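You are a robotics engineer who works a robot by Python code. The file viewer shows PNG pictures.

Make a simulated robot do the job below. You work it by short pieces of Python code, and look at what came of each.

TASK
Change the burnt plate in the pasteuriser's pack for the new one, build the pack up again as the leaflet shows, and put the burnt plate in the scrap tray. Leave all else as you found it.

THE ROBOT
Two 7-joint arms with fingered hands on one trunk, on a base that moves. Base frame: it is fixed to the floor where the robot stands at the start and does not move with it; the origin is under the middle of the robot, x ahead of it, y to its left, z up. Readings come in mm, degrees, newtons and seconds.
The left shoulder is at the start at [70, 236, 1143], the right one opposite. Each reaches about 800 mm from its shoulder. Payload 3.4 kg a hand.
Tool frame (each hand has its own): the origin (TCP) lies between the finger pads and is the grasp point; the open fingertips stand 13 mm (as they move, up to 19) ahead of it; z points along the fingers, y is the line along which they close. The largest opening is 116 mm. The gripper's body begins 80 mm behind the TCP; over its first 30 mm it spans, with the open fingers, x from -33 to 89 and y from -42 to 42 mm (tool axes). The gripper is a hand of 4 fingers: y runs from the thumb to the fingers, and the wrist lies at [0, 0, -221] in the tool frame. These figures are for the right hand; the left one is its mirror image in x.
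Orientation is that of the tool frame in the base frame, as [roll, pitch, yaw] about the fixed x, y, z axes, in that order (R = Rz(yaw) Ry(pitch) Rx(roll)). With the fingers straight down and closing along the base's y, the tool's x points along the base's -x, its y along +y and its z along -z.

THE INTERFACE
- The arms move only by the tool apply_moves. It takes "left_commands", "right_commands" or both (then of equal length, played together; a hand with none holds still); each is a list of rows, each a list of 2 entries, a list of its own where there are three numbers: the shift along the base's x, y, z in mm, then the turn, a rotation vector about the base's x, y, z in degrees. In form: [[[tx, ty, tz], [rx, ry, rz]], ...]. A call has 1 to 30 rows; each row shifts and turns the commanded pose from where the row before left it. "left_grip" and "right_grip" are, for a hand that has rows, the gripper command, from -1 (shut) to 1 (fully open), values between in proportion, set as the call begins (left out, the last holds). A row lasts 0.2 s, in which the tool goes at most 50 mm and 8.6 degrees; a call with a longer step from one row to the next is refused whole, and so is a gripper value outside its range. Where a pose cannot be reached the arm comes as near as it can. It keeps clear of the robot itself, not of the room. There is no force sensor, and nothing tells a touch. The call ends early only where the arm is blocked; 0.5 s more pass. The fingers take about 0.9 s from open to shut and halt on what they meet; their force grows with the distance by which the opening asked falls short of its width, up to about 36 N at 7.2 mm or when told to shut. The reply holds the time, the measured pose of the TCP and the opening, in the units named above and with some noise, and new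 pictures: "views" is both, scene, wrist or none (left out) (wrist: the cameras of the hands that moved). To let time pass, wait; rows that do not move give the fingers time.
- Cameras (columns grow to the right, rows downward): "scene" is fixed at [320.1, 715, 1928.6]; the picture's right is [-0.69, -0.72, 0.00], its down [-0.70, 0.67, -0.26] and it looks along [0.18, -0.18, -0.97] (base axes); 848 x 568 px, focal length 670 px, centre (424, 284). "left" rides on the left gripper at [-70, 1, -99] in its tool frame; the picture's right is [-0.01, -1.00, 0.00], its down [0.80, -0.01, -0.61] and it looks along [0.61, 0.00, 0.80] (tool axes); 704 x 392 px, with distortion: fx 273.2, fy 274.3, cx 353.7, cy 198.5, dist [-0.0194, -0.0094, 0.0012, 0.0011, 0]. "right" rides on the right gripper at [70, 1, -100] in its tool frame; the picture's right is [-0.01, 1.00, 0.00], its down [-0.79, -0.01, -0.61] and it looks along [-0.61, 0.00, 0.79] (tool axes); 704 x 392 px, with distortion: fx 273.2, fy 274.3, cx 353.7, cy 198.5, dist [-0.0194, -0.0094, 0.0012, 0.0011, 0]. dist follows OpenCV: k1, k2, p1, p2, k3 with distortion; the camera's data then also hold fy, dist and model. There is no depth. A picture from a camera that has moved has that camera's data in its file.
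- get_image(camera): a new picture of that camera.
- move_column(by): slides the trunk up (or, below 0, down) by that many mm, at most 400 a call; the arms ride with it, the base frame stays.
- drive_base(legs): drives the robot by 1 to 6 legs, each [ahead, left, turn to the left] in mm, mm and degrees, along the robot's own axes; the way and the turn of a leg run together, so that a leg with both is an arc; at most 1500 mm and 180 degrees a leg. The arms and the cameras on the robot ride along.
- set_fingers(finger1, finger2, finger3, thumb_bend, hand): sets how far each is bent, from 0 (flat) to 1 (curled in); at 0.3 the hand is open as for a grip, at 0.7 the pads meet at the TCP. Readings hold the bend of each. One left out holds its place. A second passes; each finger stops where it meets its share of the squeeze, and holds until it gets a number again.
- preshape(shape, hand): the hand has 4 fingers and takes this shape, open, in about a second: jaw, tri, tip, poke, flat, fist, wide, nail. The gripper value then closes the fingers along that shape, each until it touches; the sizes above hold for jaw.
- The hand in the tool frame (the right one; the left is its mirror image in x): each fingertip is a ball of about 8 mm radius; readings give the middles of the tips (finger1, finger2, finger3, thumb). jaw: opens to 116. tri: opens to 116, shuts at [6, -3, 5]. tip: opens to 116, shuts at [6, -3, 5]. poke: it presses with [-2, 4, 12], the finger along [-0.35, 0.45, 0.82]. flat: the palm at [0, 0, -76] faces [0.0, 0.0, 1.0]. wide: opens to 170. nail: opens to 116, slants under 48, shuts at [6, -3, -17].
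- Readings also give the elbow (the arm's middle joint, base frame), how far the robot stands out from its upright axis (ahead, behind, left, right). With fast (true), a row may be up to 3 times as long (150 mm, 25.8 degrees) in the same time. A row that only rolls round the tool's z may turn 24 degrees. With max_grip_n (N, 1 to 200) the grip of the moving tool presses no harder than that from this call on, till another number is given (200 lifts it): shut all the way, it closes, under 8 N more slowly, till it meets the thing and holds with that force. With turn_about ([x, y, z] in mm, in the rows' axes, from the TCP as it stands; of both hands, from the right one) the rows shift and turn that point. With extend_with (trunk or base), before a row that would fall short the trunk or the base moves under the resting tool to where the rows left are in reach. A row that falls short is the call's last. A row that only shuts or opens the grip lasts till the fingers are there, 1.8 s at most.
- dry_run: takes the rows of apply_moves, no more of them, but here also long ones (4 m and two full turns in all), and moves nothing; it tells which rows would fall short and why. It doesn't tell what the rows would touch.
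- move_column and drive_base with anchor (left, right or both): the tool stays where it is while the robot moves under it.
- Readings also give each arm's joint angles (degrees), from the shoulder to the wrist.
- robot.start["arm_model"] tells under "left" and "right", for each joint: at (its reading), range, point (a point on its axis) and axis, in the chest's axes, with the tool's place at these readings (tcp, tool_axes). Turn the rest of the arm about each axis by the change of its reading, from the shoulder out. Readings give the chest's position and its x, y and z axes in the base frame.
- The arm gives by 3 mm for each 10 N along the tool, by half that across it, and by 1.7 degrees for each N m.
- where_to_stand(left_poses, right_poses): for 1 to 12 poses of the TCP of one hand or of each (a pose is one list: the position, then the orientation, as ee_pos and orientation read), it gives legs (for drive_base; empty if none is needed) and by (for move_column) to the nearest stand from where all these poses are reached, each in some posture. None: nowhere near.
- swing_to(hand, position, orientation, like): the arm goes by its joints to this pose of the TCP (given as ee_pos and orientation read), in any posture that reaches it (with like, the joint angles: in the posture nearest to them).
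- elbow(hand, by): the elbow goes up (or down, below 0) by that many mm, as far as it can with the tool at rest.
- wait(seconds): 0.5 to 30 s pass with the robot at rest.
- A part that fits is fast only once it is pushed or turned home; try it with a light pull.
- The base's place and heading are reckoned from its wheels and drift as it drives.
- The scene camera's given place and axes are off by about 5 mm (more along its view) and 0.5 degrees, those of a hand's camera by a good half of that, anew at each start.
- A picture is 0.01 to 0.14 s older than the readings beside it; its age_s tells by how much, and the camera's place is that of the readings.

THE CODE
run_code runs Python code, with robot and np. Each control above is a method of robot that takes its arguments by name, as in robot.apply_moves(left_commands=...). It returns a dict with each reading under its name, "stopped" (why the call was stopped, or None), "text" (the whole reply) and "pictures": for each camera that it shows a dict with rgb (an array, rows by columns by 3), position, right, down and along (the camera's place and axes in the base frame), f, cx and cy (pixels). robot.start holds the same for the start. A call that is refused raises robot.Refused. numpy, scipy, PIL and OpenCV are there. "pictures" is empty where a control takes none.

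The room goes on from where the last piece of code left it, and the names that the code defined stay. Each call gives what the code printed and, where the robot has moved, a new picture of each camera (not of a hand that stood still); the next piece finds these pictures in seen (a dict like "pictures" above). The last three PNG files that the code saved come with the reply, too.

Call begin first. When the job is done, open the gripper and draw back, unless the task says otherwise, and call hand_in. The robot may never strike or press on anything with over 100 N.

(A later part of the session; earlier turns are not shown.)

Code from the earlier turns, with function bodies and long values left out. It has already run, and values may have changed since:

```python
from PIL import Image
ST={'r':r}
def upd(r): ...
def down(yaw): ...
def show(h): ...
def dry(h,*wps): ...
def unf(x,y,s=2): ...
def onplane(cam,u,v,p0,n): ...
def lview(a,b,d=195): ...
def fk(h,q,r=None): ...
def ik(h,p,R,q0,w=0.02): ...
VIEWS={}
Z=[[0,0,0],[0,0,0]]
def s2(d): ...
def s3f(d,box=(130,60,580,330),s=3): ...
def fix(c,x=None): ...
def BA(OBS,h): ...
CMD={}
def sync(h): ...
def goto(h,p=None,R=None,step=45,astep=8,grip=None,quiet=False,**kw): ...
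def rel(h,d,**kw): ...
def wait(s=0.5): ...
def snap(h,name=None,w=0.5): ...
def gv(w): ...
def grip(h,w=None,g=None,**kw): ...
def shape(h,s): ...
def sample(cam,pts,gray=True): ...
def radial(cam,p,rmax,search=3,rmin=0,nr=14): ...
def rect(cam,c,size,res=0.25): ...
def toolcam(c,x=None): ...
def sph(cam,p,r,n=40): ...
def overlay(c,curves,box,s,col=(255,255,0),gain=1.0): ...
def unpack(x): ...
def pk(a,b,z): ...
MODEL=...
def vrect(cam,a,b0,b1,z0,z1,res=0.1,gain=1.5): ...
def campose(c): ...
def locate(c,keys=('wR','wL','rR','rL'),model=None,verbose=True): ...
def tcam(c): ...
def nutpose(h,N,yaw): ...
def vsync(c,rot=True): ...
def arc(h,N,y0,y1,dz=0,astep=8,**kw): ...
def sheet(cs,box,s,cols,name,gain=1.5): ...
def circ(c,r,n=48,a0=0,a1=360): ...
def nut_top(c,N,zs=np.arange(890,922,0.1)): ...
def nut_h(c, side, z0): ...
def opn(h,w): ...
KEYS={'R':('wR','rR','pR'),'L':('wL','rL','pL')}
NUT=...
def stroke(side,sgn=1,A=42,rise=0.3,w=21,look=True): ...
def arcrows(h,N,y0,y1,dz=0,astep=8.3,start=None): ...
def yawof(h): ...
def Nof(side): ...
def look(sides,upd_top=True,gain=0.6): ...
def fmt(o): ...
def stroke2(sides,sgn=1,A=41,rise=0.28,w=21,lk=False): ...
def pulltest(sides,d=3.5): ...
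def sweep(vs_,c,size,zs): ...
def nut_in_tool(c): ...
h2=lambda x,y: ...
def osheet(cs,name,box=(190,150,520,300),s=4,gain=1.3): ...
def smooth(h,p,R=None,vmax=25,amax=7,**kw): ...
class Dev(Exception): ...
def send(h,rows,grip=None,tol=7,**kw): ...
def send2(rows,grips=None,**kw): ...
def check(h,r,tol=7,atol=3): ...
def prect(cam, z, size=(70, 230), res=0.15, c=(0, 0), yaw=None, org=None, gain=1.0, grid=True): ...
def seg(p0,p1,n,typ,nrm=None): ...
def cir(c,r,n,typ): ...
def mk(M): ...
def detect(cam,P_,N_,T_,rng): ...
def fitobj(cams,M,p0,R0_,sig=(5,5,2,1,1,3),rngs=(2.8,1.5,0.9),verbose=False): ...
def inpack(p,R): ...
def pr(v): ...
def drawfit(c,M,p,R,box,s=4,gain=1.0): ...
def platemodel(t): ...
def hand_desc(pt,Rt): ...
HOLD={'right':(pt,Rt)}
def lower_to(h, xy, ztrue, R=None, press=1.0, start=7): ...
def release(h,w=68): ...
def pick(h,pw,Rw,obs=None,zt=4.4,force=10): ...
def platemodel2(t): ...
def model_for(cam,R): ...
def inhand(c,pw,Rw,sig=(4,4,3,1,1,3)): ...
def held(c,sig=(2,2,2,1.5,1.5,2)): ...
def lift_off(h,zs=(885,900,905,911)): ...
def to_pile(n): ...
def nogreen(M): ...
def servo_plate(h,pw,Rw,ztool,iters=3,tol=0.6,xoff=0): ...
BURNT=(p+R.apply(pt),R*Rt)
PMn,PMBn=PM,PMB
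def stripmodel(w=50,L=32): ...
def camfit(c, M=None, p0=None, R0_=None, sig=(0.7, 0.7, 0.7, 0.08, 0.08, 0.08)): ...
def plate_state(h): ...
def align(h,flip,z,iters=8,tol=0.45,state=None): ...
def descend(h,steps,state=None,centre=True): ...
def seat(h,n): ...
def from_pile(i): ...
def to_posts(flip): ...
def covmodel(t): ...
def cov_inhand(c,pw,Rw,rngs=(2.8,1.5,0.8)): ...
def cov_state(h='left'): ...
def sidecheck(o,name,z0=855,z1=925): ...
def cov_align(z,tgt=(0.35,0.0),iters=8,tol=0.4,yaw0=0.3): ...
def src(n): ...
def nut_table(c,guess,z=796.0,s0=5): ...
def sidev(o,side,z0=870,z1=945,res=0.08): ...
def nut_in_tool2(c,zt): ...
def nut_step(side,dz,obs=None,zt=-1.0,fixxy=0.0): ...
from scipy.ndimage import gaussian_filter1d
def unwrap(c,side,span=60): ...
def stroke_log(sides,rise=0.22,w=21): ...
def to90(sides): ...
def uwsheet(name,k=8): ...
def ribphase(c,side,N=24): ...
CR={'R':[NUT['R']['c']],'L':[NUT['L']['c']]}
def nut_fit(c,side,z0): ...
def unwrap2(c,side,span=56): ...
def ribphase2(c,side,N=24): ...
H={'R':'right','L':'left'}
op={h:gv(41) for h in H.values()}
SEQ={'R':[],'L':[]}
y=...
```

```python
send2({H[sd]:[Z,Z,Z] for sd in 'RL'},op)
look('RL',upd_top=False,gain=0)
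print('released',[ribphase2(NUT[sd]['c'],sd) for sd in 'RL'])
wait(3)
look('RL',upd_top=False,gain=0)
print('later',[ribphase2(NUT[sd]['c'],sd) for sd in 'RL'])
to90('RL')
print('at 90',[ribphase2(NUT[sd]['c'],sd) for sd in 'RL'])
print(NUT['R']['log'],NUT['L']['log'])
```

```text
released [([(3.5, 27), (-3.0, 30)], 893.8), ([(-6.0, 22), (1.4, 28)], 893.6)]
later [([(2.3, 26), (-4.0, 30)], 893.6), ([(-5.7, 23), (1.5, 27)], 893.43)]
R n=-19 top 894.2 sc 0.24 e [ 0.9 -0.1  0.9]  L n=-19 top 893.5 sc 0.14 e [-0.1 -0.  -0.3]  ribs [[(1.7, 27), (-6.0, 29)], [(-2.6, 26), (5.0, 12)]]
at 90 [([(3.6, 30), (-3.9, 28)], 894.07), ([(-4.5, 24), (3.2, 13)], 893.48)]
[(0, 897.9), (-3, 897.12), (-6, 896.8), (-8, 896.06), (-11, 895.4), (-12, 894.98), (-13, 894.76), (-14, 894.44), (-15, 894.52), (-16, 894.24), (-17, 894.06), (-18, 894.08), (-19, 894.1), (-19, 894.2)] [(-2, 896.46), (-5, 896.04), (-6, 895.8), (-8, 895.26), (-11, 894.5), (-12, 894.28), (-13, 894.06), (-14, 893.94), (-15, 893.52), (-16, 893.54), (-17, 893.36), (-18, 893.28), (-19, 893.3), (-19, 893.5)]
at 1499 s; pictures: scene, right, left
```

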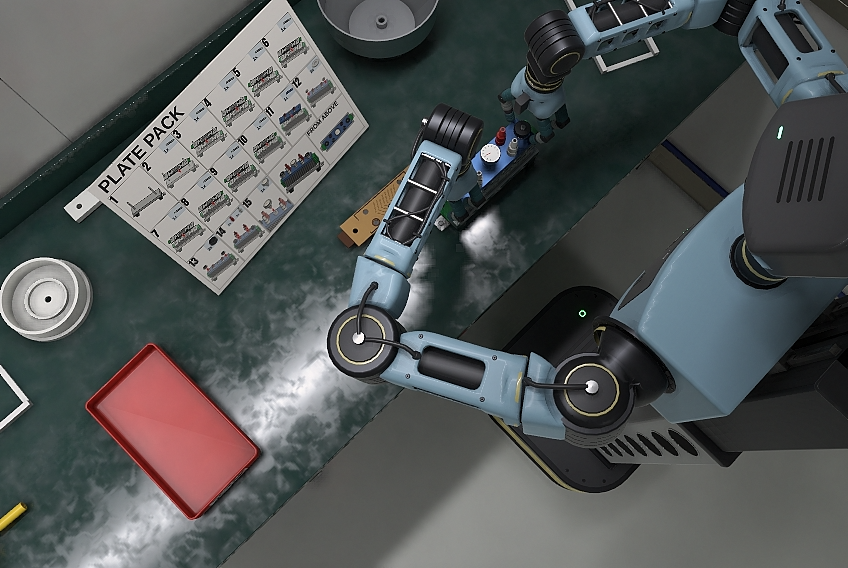

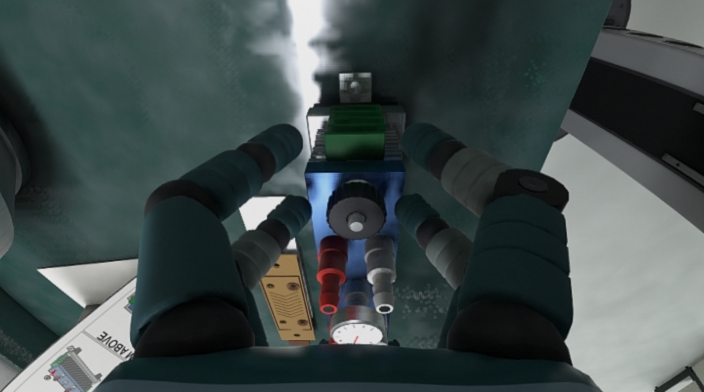

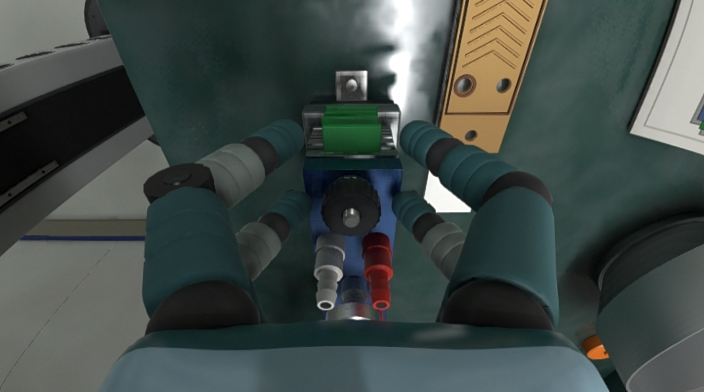

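```python
def protr(c,side,dbg=False):
    cf=tcam(c);N=nut_fit(c,side,893.8 if c['r']['time']>1430 or c['r']['time']<180 else 895.5)
    # refine the face with a sharper edge measure
    base=circ([0,0,0],1,240)
    v=cf['position'][:2]-N[:2];v/=np.linalg.norm(v);u=np.array([-v[1],v[0]])
    def fit(P,r,dr,sz,su,sgn=None):
        best=np.array(P,float)
        for k in (1,0.2,0.05):
            C=np.array([best+[u[0]*a,u[1]*a,b] for a in np.linspace(-su,su,9)*k for b in np.linspace(-sz,sz,11)*k])
            a=sample(cf,C[:,None]+base*(r-dr)).sum(-1);b=sample(cf,C[:,None]+base*(r+dr)).sum(-1);d=(a-b)/(a+b+20)
            sc=(np.clip(d,-0.3,0.3) if sgn else np.minimum(abs(d),0.3)).mean(1);best=C[np.argmax(sc)]
        return best,sc.max()
    T,s=fit([N[0],N[1],898.7],3.0,0.45,2,0.8,1)
    return round(float(T[2]-N[2]),2),round(float(N[2]),2),round(float(T[2]),2),round(float(s),2)
for sd in 'RL':
    print(sd,[protr(c,sd) for c in CR[sd]+[NUT[sd]['c']]])
for k in ['n0','n1','n2','n3']:
    print(k,protr(VIEWS[k],'R'))
print('seq',[protr(c,'R')[0] for c in SEQ['R']])
def face(c,side,s=0.08):
    N=nut_fit(c,side,893.8);return prect(tcam(c),N[2],size=(44,44),res=s,org=N,yaw=0,gain=1.6,grid=False)
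Image.fromarray(np.hstack([face(VIEWS['n2'],'R'),face(NUT['R']['c'],'R')])).save('a.png')
print([(k,VIEWS[k]['h'],VIEWS[k]['r']['time'],campose(VIEWS[k])[0]) for k in ['r1','r2','r3','r4','a1','a2','a3','a4','a5','a6','b1','b2','b3','b4','b5','np1','np2','np3']])
```

```text
R [(3.67, 894.93, 898.6, 0.3), (3.9, 894.72, 898.62, 0.3), (4.11, 894.53, 898.64, 0.3), (4.32, 894.42, 898.74, 0.3), (4.52, 894.22, 898.74, 0.3), (4.67, 894.07, 898.74, 0.29), (4.77, 894.07, 898.84, 0.3), (4.66, 894.12, 898.78, 0.29), (4.87, 894.07, 898.94, 0.29)]
L [(3.22, 894.3, 897.52, 0.2), (3.7, 894.0, 897.7, 0.19), (3.84, 893.9, 897.74, 0.19), (4.33, 893.53, 897.86, 0.17), (4.44, 893.58, 898.02, 0.19), (4.95, 893.23, 898.18, 0.19), (4.8, 893.28, 898.08, 0.18), (4.85, 893.33, 898.18, 0.17), (5.06, 893.48, 898.54, 0.18)]
n0 (5.53, 893.43, 898.96, 0.3)
n1 (5.41, 893.53, 898.94, 0.29)
n2 (4.91, 893.85, 898.76, 0.3)
n3 (4.76, 894.32, 899.08, 0.2)
seq [5.07, 4.95, 4.85, 4.92, 4.72, 4.94, 4.99, 4.91, 4.94]
Traceback (most recent call last):
  File "code130", line 23, in <module>
    print([(k,VIEWS[k]['h'],VIEWS[k]['r']['time'],campose(VIEWS[k])[0]) for k in ['r1','r2','r3','r4','a1','a2','a3','a4','a5','a6','b1','b2','b3','b4','b5','np1','np2','np3']])
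                            ~~~~~~~~^^^^^
KeyError: 'r'
at 1499 s; pictures: a.png
```

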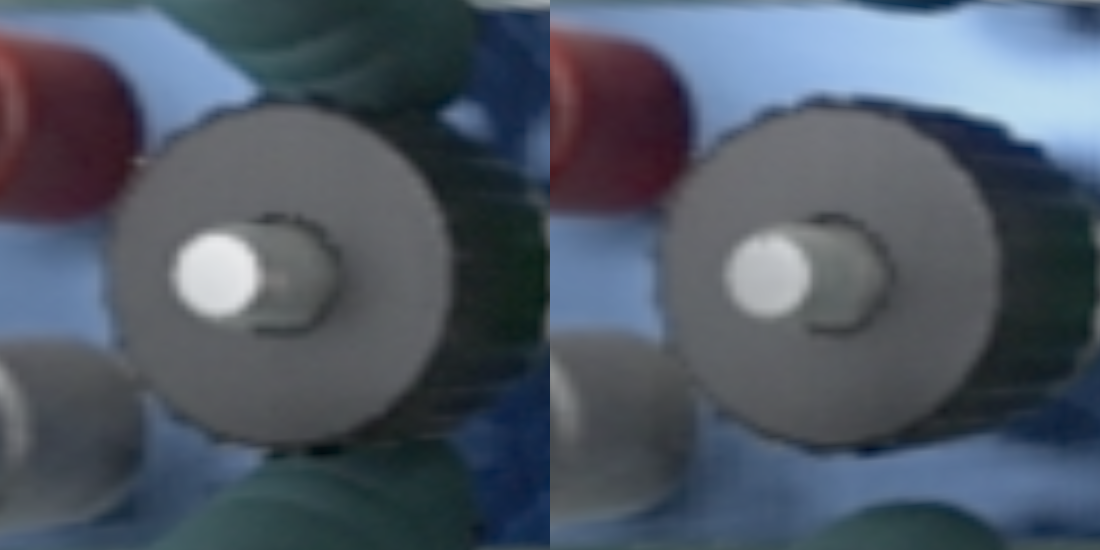

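```python
NUT['R']['top']=893.8;NUT['L']['top']=893.5
for i in range(4):
    stroke_log('RL',rise=0.1)
    for sd in 'RL': CR[sd].append(NUT[sd]['c'])
    print('      ',[(protr(NUT[sd]['c'],sd)[0],ribphase2(NUT[sd]['c'],sd)[0]) for sd in 'RL'])
sheet(CR['R'][-4:]+CR['L'][-4:],(310,160,400,250),3.8,4,'a.png',gain=1.7)
```

```text
end ori [[-179.9, 0.0, -131.2], [-179.8, 0.0, -131.3]] [21.8, 21.6]
R n=-20 top 894.0 sc 0.24 e [ 0.1 -0.2 -0.4]  L n=-20 top 893.4 sc 0.15 e [-0.4  0.3 -0. ]  ribs [[(4.8, 30), (-2.9, 29)], [(0.2, 26), (7.0, 8)]]
       [(4.84, [(7.1, 35), (-0.5, 24)]), (5.15, [(-4.6, 22), (3.0, 13)])]
   end ori [[-179.9, 0.2, -131.0], [-179.9, 0.0, -131.4]] [22.6, 21.9]
R n=-21 top 893.9 sc 0.24 e [-0.2 -0.7  0.6]  L n=-21 top 893.5 sc 0.14 e [ 0.4 -0.1  0.6]  ribs [[(-3.4, 24), (4.7, 28)], [(-3.7, 25), (2.8, 8)]]
       [(4.88, [(-2.0, 28), (6.1, 26)]), (4.99, [(7.3, 20), (-0.7, 13)])]
   end ori [[-179.9, 0.0, -131.3], [179.8, -0.1, -131.2]] [20.8, 22.2]
R n=-22 top 893.9 sc 0.25 e [-1.1 -0.   0.1]  L n=-22 top 893.2 sc 0.14 e [-0.3 -0.7 -0.3]  ribs [[(1.9, 21), (-5.6, 30)], [(-4.7, 26), (3.1, 11)]]
       [(5.01, [(4.5, 27), (-2.9, 27)]), (5.35, [(-7.5, 23), (0.3, 13)])]
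   end ori [[-179.8, 0.1, -131.2], [-179.8, -0.1, -131.7]] [21.4, 22.1]
R n=-23 top 893.9 sc 0.23 e [0.9 0.4 0.8]  L n=-23 top 893.7 sc 0.16 e [ 0.2 -0.6 -0.1]  ribs [[(6.9, 26), (-0.1, 29)], [(3.1, 31), (-5.0, 14)]]
       [(5.39, [(6.0, 26), (-1.0, 36)]), (5.29, [(-1.5, 27), (5.6, 20)])]
at 1535 s; pictures: scene, a.png
```

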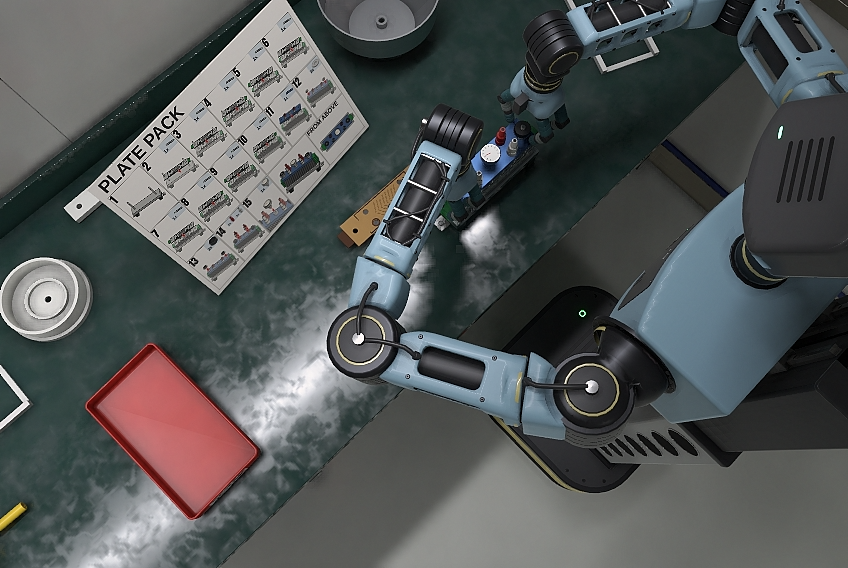

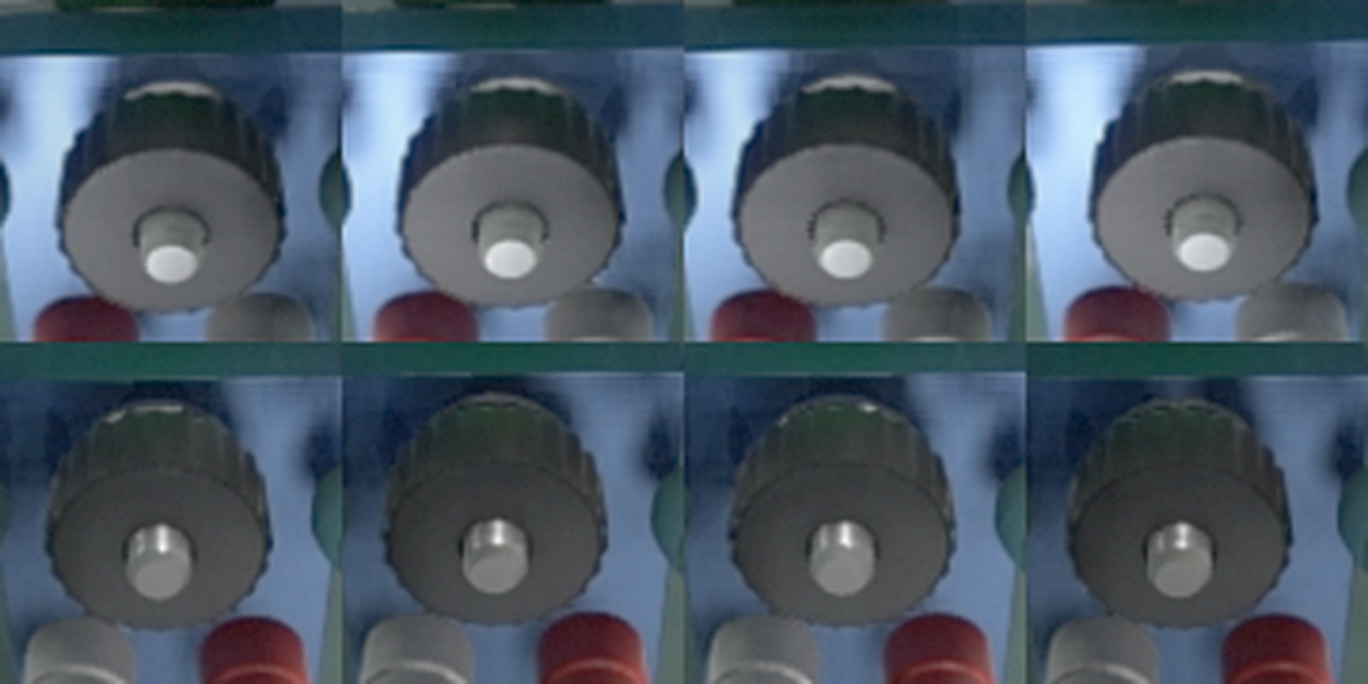

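```python
def fine(y0=120,n=13,d=5,w=21,sides='RL',zoff=0):
    H={sd:NUT[sd]['h'] for sd in sides};op={h:gv(41) for h in H.values()}
    send2({H[sd]:[Z]+arcrows(H[sd],Nof(sd)+[0,0,zoff],yawof(H[sd]),y0,astep=7.5) for sd in sides},op)
    look(sides,upd_top=False,gain=0);print('open',[ribphase2(NUT[sd]['c'],sd)[0] for sd in sides])
    send2({H[sd]:[Z,Z] for sd in sides},{h:gv(w) for h in H.values()})
    S={sd:[] for sd in sides};y=y0;ph={sd:[] for sd in sides}
    for i in range(n):
        if i: send2({H[sd]:arcrows(H[sd],Nof(sd)+[0,0,zoff],y,y-d) for sd in sides});y-=d
        look(sides,upd_top=False,gain=0)
        for sd in sides:
            S[sd].append(NUT[sd]['c']);q=ribphase2(NUT[sd]['c'],sd)[0];z=sum(a*np.exp(1j*np.radians(24*(p+k*7.5))) for k,(p,a) in enumerate(q));ph[sd].append(np.degrees(np.angle(z))/24)
    for sd in sides:
        dd=(np.diff(ph[sd])+11)%15-11;print(sd,'steps',dd.round(1),'sum',dd.sum().round(1),'of',y-y0,'protr',np.round([protr(c,sd)[0] for c in S[sd]],1))
    print(ST['r']['right_fingertips'],ST['r']['left_fingertips'])
    return S
NUT['R']['top']=893.6;NUT['L']['top']=893.5
S=fine()
sheet(S['R'][::2]+S['L'][::2],(315,165,395,245),2.5,7,'a.png',gain=1.7)
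o=to90('RL');print([(protr(NUT[sd]['c'],sd)[0],ribphase2(NUT[sd]['c'],sd)[0]) for sd in 'RL'])
```

```text
open [[(-4.6, 29), (2.3, 24)], [(-1.7, 39), (6.2, 19)]]
R steps [-0.5 -0.4  0.6 -3.2 -5.3 -2.9  0.1 -1.1  1.1  0.3 -2.1  0.6] sum -12.8 of -60 protr [5.4 5.2 5.2 5.2 5.1 5.  5.  5.2 5.1 5.2 5.1 5.2 4.9]
L steps [-1.  -0.3  0.1  2.1 -0.8  0.3 -0.5  0.7  0.3 -0.8  0.3 -0.1] sum 0.2 of -60 protr [5.  5.2 5.1 5.  5.  5.1 5.1 5.1 5.7 5.6 5.6 6.  6.1]
[[19.0, 17.9, 4.3], [-19.0, 19.2, 5.0], [-18.3, -18.8, 5.0], [19.2, -17.2, 3.3]] [[-19.3, 18.1, 5.2], [19.3, 20.4, 5.5], [19.2, -18.7, 4.6], [-18.6, -18.6, 5.1]]
R n=-23 top 893.9 sc 0.24 e [-0.3 -0.1 -0.3]  L n=-23 top 893.4 sc 0.14 e [ 0.6  0.3 -0.1]  ribs [[(-4.7, 27), (2.6, 33)], [(2.2, 27), (-5.8, 14)]]
[(5.09, [(-3.3, 31), (4.2, 30)]), (5.18, [(-2.2, 21), (5.2, 18)])]
at 1560 s; pictures: scene, a.png
```

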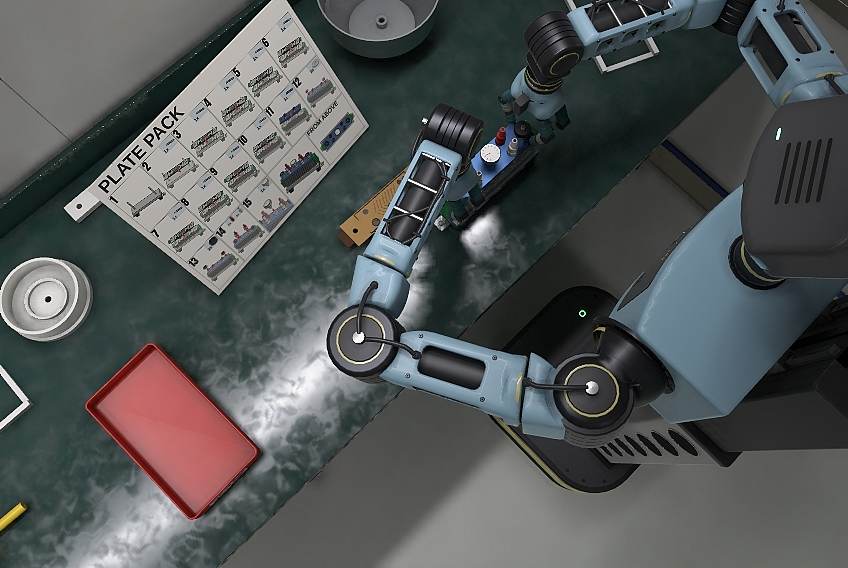

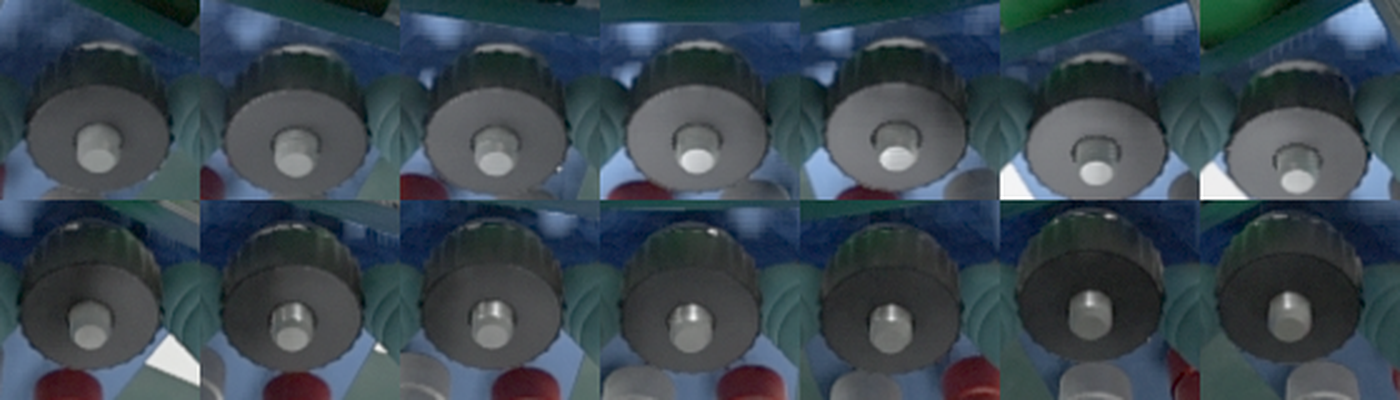

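```python
for i in range(2):
    NUT['R']['top']=893.6;NUT['L']['top']=893.5
    stroke_log('RL',rise=0.0)
    for sd in 'RL': CR[sd].append(NUT[sd]['c'])
    print('      ',[(protr(NUT[sd]['c'],sd)[0],ribphase2(NUT[sd]['c'],sd)[0]) for sd in 'RL'])
sheet(CR['R'][-2:]+CR['L'][-2:],(310,160,400,250),3.8,4,'a.png',gain=1.7)
```

```text
end ori [[-179.8, -0.2, -131.0], [180.0, -0.2, -131.5]] [20.9, 21.0]
R n=-24 top 893.8 sc 0.23 e [-0.1 -0.2  0.2]  L n=-24 top 893.6 sc 0.15 e [-0.   0.3  0.3]  ribs [[(-4.9, 22), (2.3, 30)], [(1.9, 29), (-6.3, 14)]]
       [(5.11, [(-3.3, 26), (4.2, 26)]), (5.04, [(-2.7, 24), (4.7, 21)])]
   end ori [[-179.9, -0.1, -131.2], [-179.9, -0.2, -131.4]] [22.4, 21.4]
R n=-25 top 893.9 sc 0.24 e [-0.3 -0.1 -0.6]  L n=-25 top 893.7 sc 0.15 e [-0.2  0.2 -0. ]  ribs [[(-5.3, 27), (2.3, 32)], [(1.9, 26), (-6.1, 12)]]
       [(5.03, [(-3.8, 31), (3.9, 28)]), (5.12, [(-2.3, 21), (4.8, 17)])]
at 1577 s; pictures: scene, a.png
```

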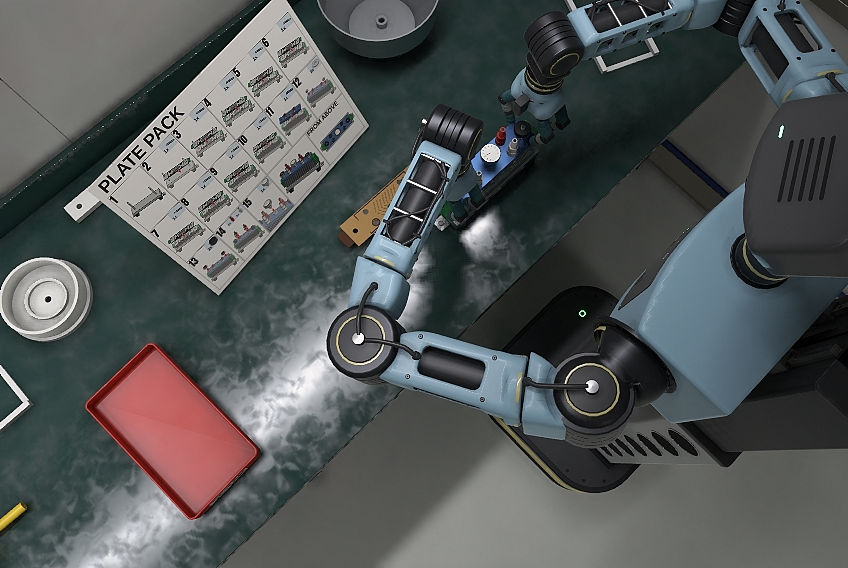

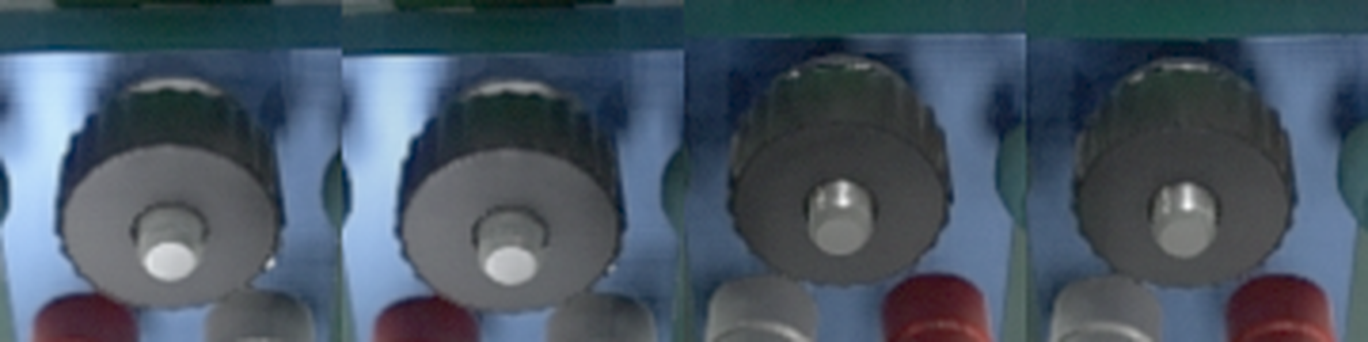

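```python
for k in ['n0','n1','n2','n3']:
    print(k,ribphase2(VIEWS[k],'R'),protr(VIEWS[k],'R'))
# same viewing angle as n0, open hand
send2({H[sd]:arcrows(H[sd],Nof(sd),90,49,astep=7.5) for sd in 'RL'},op)
look('RL',upd_top=False,gain=0)
print('now at 49',[(protr(NUT[sd]['c'],sd),ribphase2(NUT[sd]['c'],sd)) for sd in 'RL'])
Image.fromarray(np.hstack([face(VIEWS['n0'],'R'),face(NUT['R']['c'],'R')])).save('a.png')
send2({H[sd]:arcrows(H[sd],Nof(sd),49,90,astep=7.5) for sd in 'RL'},op)
send2({h:[[[0,0,12],[0,0,0]]]*5 for h in H.values()})
show('left');show('right')
```

```text
n0 ([(1.2, 33), (-5.8, 29)], 893.43) (5.53, 893.43, 898.96, 0.3)
n1 ([(0.9, 30), (-5.7, 29)], 893.53) (5.41, 893.53, 898.94, 0.29)
n2 ([(4.0, 28), (-2.9, 24)], 893.85) (4.91, 893.85, 898.76, 0.3)
n3 ([(0.1, 27), (-6.8, 23)], 894.32) (4.76, 894.32, 899.08, 0.2)
now at 49 [((5.39, 893.23, 898.62, 0.3), ([(-0.8, 32), (-7.3, 31)], 893.23)), ((6.34, 893.18, 899.52, 0.13), ([(-1.8, 20), (5.7, 30)], 893.18))]
left pos [597.0, 400.9, 952.7] ori [179.8, 0.0, -91.0] w 40.7 J [82.1, 34.9, -76.7, 107.0, 86.2, -100.2, -110.5] t 1583.5 stopped None
right pos [599.4, 204.8, 953.3] ori [179.8, 0.3, -90.8] w 41.5 J [81.5, 35.6, -76.0, 107.1, 86.0, -100.5, -108.3] t 1583.5 stopped None
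at 1584 s; pictures: scene, right, left, a.png
```

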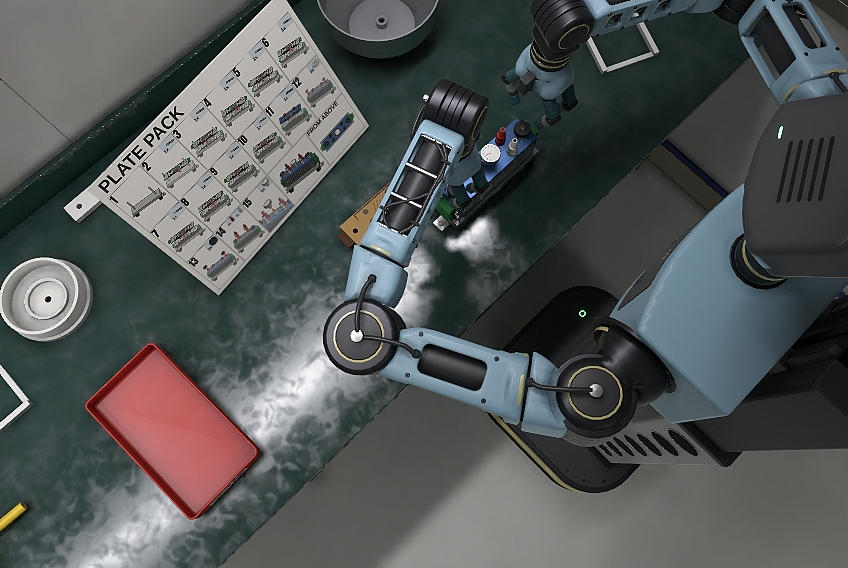

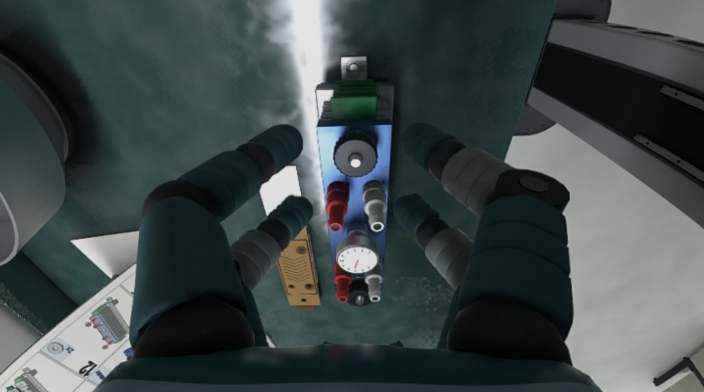

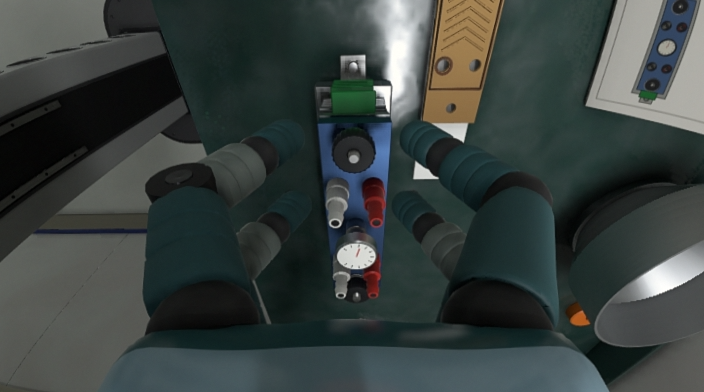

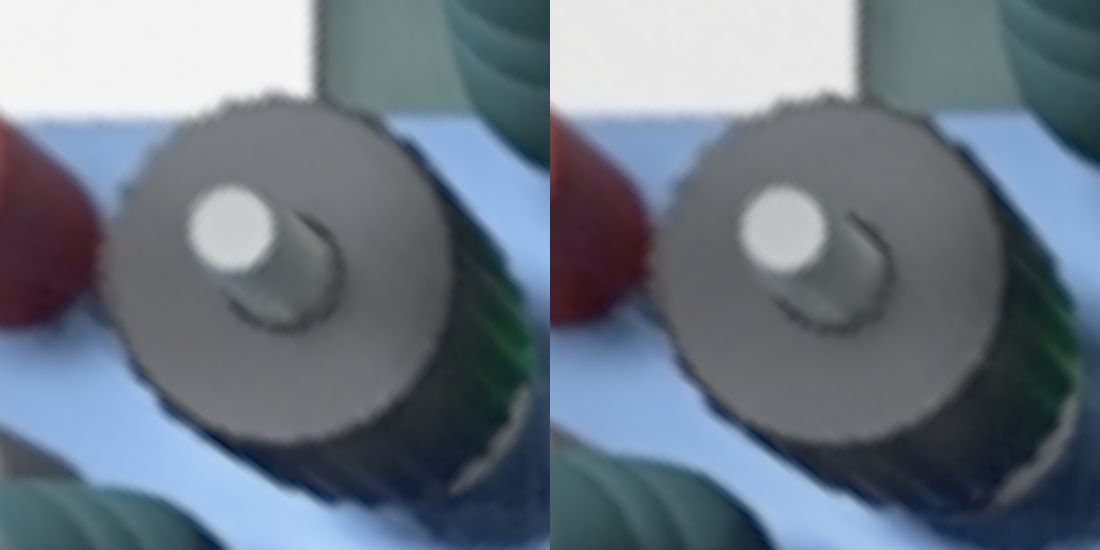

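```python
send2({h:[[[0,0,-12],[0,0,0]]]*4+[[[0,0,-4],[0,0,0]]]*3 for h in H.values()})
print(fmt(look('RL',upd_top=False)))
print([(protr(NUT[sd]['c'],sd)[0],ribphase2(NUT[sd]['c'],sd)[0]) for sd in 'RL'])
NUT['R']['top']=893.5;NUT['L']['top']=893.5
S=fine(y0=118,n=11,d=5,w=0)
sheet(S['R'][::2]+S['L'][::2],(305,155,405,255),2.3,6,'a.png',gain=1.7)
send2({h:[Z] for h in H.values()},op)
o=to90('RL');print([(protr(NUT[sd]['c'],sd)[0],ribphase2(NUT[sd]['c'],sd)[0]) for sd in 'RL'])
```

```text
R n=-25 top 893.9 sc 0.24 e [-0.4  0.1 -1. ]  L n=-25 top 893.5 sc 0.15 e [ 0.4 -0.2  0.6]
[(4.96, [(-3.0, 30), (4.5, 24)]), (5.18, [(0.6, 31), (-6.9, 14)])]
open [[(-3.6, 24), (3.4, 31)], [(-2.5, 34), (5.9, 15)]]
Traceback (most recent call last):
  File "code135", line 5, in <module>
    S=fine(y0=118,n=11,d=5,w=0)
  File "code132", line 8, in fine
    if i: send2({H[sd]:arcrows(H[sd],Nof(sd)+[0,0,zoff],y,y-d) for sd in sides});y-=d
          ~~~~~^^^^^^^^^^^^^^^^^^^^^^^^^^^^^^^^^^^^^^^^^^^^^^^^^^^^^^^^^^^^^^^^^
  File "code51", line 23, in send2
    for h in rows: check(h,r)
                   ~~~~~^^^^^
  File "code52", line 7, in check
    msg='%s off by %.1f mm %.1f deg; at %s cmd %s stopped %s J %s'%(h,e,a,p,CMD[h][0],r['stopped'],r[h+'_joint angles']);sync(h);raise Dev(msg)
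                                                                                                                                 ^^^^^^^^^^^^^^
Dev: right off by 7.4 mm 0.3 deg; at [598.6 196.3 891.8] cmd [599.1 203.7 892. ] stopped None J [74.6, 36.3, -78.9, 107.3, 78.4, -95.8, -107.9]
at 1611 s; pictures: scene, right, left
```

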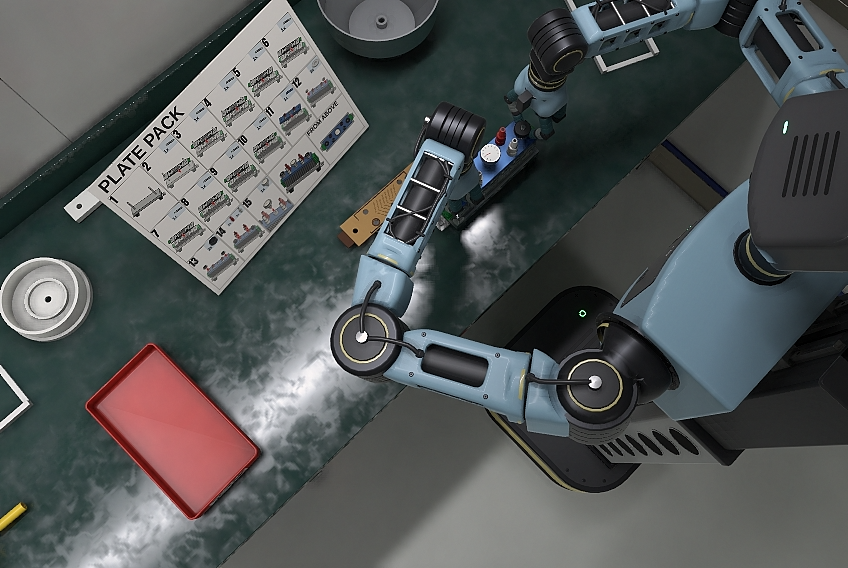

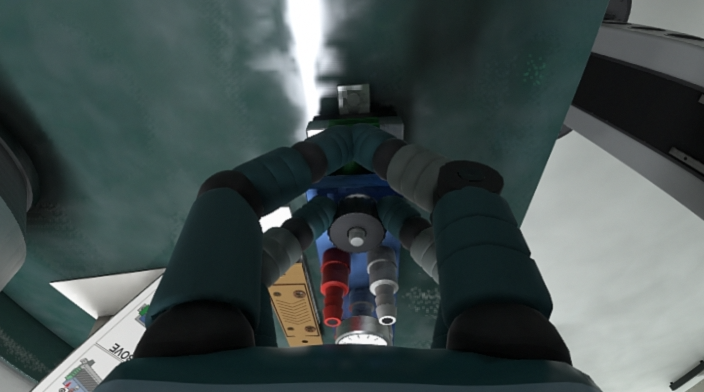

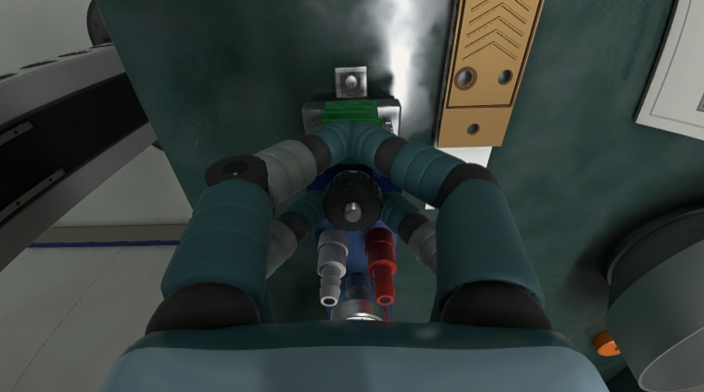

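```python
r=upd(robot.apply_moves(left_commands=[Z],right_commands=[Z],left_grip=float(gv(41)),right_grip=float(gv(41))))
wait(1.0)
show('left');show('right');print(CMD['left'][0],CMD['right'][0])
for sd in 'RL':
    h=H[sd];c=snap(h);p,R=locate(c,KEYS[sd]);NUT[sd]['c']=c
    print(sd,protr(c,sd),ribphase2(c,sd))
sheet([NUT['R']['c'],NUT['L']['c']],(290,160,420,270),4,2,'a.png',gain=1.5)
```

```text
left pos [597.1, 402.9, 892.2] ori [-180.0, 0.1, -92.8] w 41.0 J [75.4, 35.5, -79.7, 106.8, 78.9, -94.9, -113.6] t 1615.5 stopped None
right pos [599.3, 205.0, 892.0] ori [180.0, 0.2, -92.5] w 40.9 J [74.5, 35.9, -78.7, 107.2, 78.4, -95.3, -107.4] t 1615.5 stopped None
[599.3 401.7 892. ] [598.6 196.3 891.8]
loc ['wR', 'rR', 'pR'] corr [ 0.8 -0.3 -0.2] tcp [599.7 204.5 892.5] cmd [598.6 196.3 891.8] read [599.3 205.  892. ] rot err [0.43, -0.04, -0.28] res 2.0
R (5.11, 893.75, 898.86, 0.3) ([(-3.6, 30), (4.7, 26)], 893.75)
loc ['wL', 'rL'] corr [ 0.1 -0.1 -0.3] tcp [597.9 402.  892.3] cmd [599.3 401.7 892. ] read [597.1 402.9 892.2] rot err [-0.1, 0.08, -0.71] res 0.3
L (4.95, 893.85, 898.8, 0.17) ([(-1.8, 24), (5.0, 17)], 893.85)
at 1617 s; pictures: scene, right, left, a.png
```

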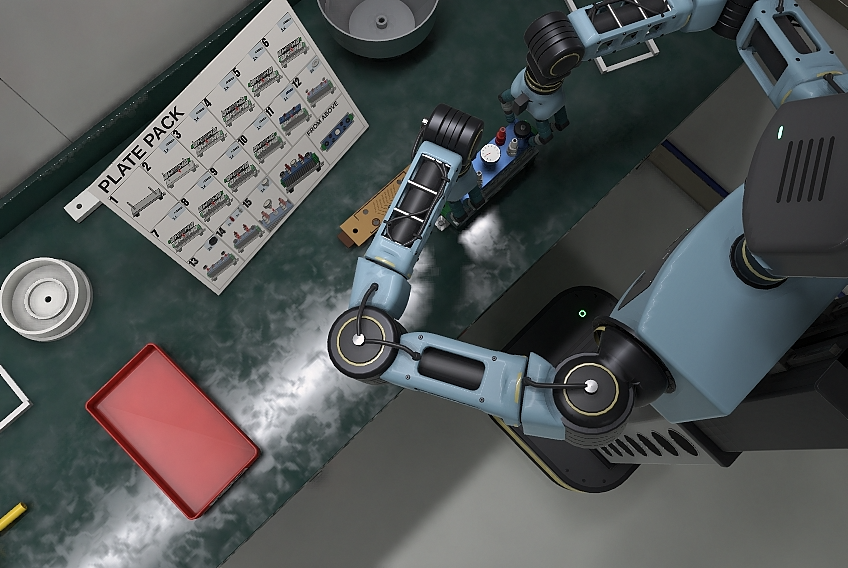

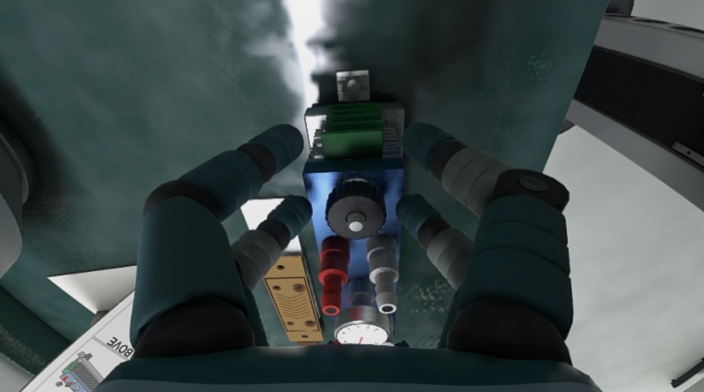

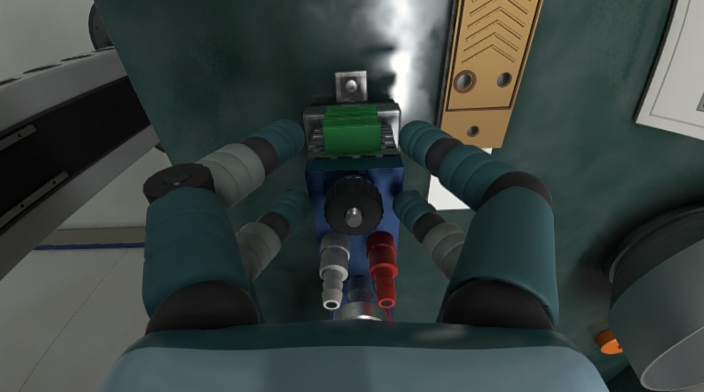

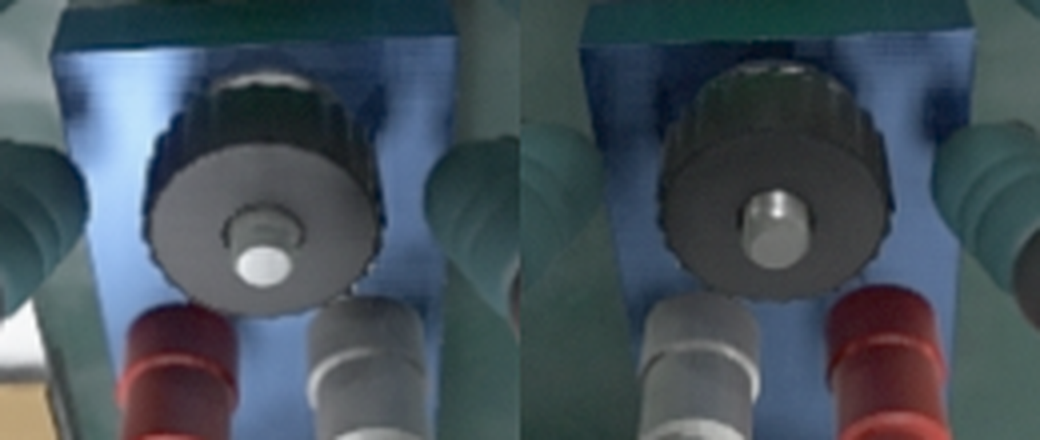

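```python
CMD['right']=(np.array([599.3,204.3,892.2]),down(88))
send2({h:[[[0,0,6],[0,0,0]]]*2+[[[0,0,12],[0,0,0]]]*5 for h in H.values()})
show('left');show('right');print(CMD['left'][0],CMD['right'][0],yawof('left'),yawof('right'))
smooth('right',[599,150,965],down(90),vmax=25)
print(BURNT[0],BURNT[1].as_euler('xyz',degrees=True))
r=dry('left',([691,461,960],down(90.2)),([691,461,840],down(90.2)),([691,461,799],down(90.2)))
```

```text
left pos [595.8, 402.1, 963.5] ori [-180.0, 0.1, -92.8] w 41.0 J [81.5, 34.4, -74.0, 106.9, 86.2, -102.6, -112.3] t 1619.1 stopped None
right pos [599.8, 204.7, 965.9] ori [180.0, 0.2, -92.5] w 40.9 J [80.8, 34.8, -72.9, 107.1, 85.9, -103.2, -106.3] t 1619.1 stopped None
[599.3 401.7 964. ] [599.3 204.3 964.2] 88.0 87.99999999999999
[691.  460.6 795.1] [   0.2    0.2 -179.8]
every row is in reach
left fingertips at the last pose, as now bent (base frame): [[664.0, 480.0, 794.0], [664.0, 442.0, 795.0], [722.0, 442.0, 795.0], [720.0, 480.0, 795.0]]
at 1621 s; pictures: scene, right, left
```

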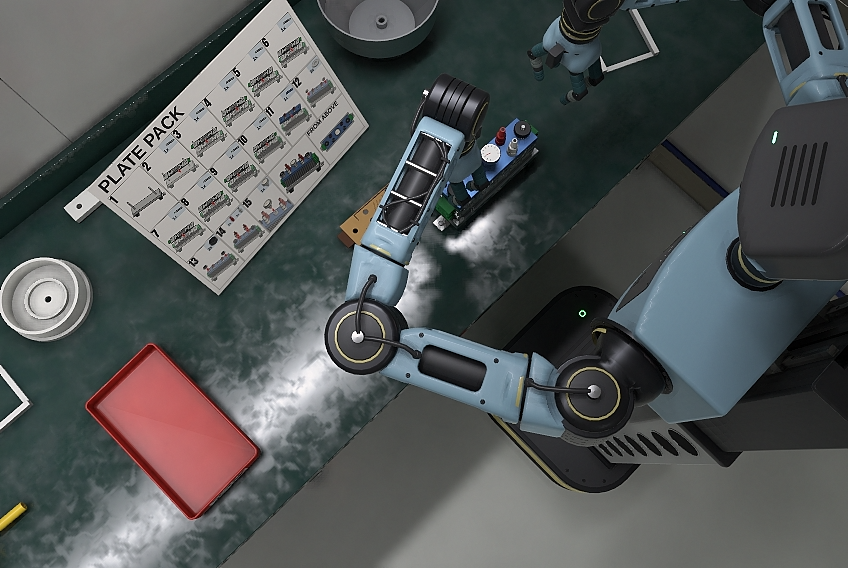

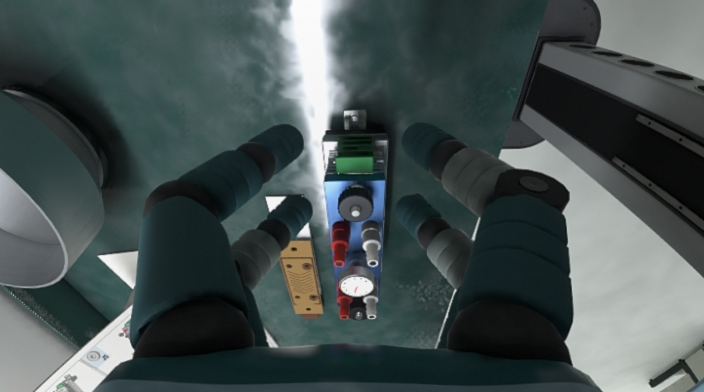

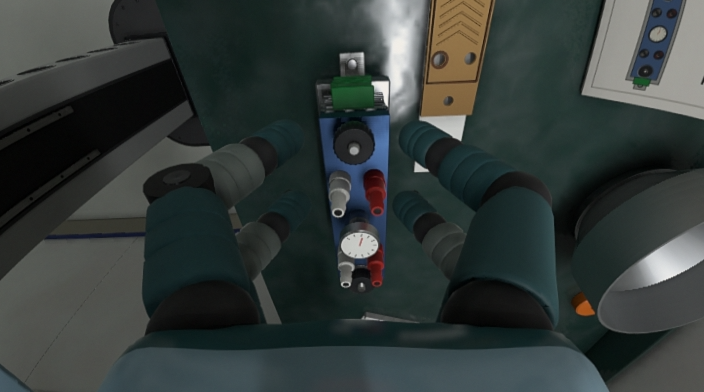

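```python
c=snap('left');p,R=locate(c,KEYS['L']);CMD['left']=(p.copy(),CMD['left'][1])
send('left',[Z],gv(70))
smooth('left',[691,461,960],down(90.2),vmax=30)
smooth('left',[691,461,835],vmax=25)
PM,PMB=PMn,PMBn
c=snap('left');pt,Rt,q=inhand(c,*BURNT,sig=(4,4,3,0.4,0.4,3));print(hand_desc(pt,Rt),q,len(PM[0]),campose(c)[0])
```

```text
loc ['wL', 'rL', 'pL'] corr [-0.5 -1.8 -0. ] tcp [597.7 400.9 963.6] cmd [599.3 401.7 964. ] read [596.  401.6 963.3] rot err [-0.04, 0.1, -0.7] res 1.8
in tool [1.14, 0.64, 39.17] yaw -0.87 pitch 0.26 roll 0.13 (104, 0.12, 0.97) 122 [691.9 461.4 834.2]
at 1626 s; pictures: scene, left
```

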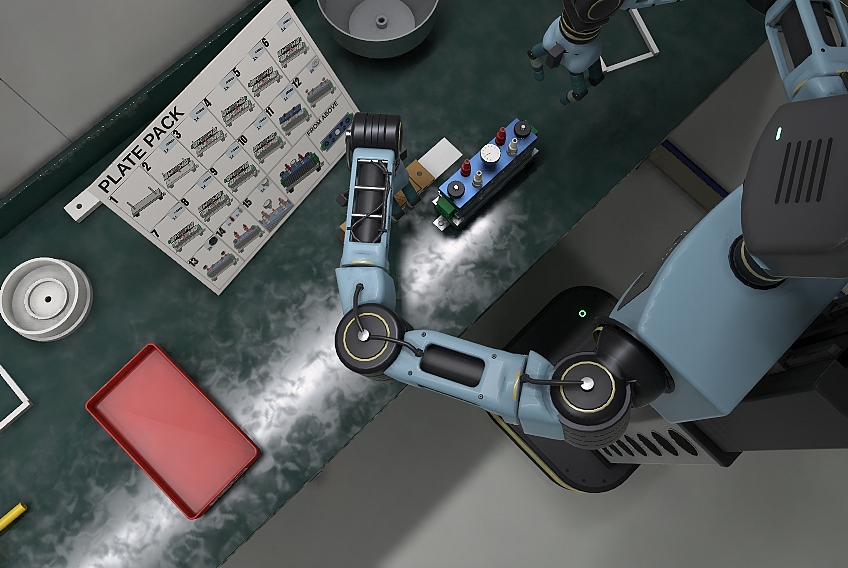

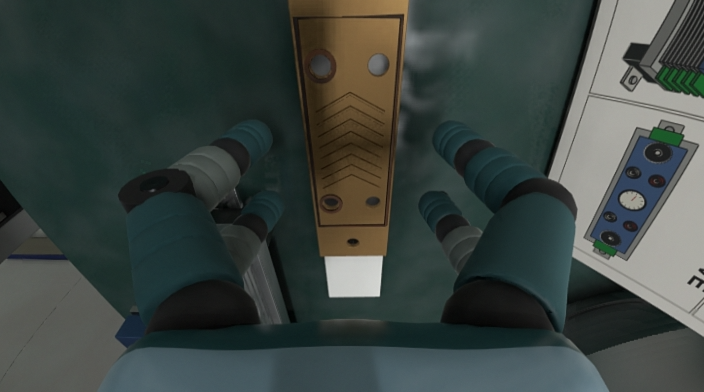

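```python
c=pick('left',*BURNT)
smooth('left',CMD['left'][0]+[0,0,50],vmax=12)
c=snap('left');pt,Rt,q=held(c,sig=(2,2,4,1.5,1.5,2));HOLD['left']=(pt,Rt);print(hand_desc(pt,Rt),q)
```

```text
in tool [1.22, 0.66, 39.34] yaw -0.83 pitch 0.19 roll 0.11 (105, 0.14, 0.96) move [ -0.6  -1.3 -23.3] 0.83 world [691.3 460.1 794.8]
in tool [0.47, 0.64, 15.42] yaw -0.12 pitch 0.31 roll 0.25 (105, 0.03, 0.97) move [ -0.6  -0.5 -11. ] 0.12 world [692.4 461.4 796.2]
in tool [-0.36, 0.71, 4.9] yaw -0.15 pitch 0.07 roll 0.28 (107, 0.02, 0.98) move [-0.7  0.4 -0.5] 0.15 world [690.4 460.  795.3]
in tool [0.36, -0.47, 4.48] yaw 0.38 pitch -0.08 roll 0.40 (105, 0.03, 0.95) move [ 0.5 -0.4 -0.1] -0.38 world [692.2 461.1 795. ]
in tool [-0.64, -0.15, 4.77] yaw -0.08 pitch -0.01 roll 0.33 (106, 0.02, 0.94) move [ 0.1  0.6 -0.4] 0.08 world [691.6 459.7 795.8]
in tool [-0.12, 0.19, 4.0] yaw -0.12 pitch 0.02 roll 0.35 (105, 0.02, 0.96) move [-0.2  0.1  0.4] 0.12 world [691.5 460.7 796.4]
gripped in tool [0.08, 0.32, 4.16] yaw -0.15 pitch -0.19 roll 0.43 (105, 0.02, 0.96) 47.3
lifted  in tool [0.05, 0.38, 4.15] yaw -0.30 pitch -0.26 roll 0.46 (107, 0.03, 0.93) 47.3
in tool [0.11, 0.32, 4.25] yaw -0.23 pitch -0.30 roll 0.48 (113, 0.02, 0.95)
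at 1639 s; pictures: scene, left
```

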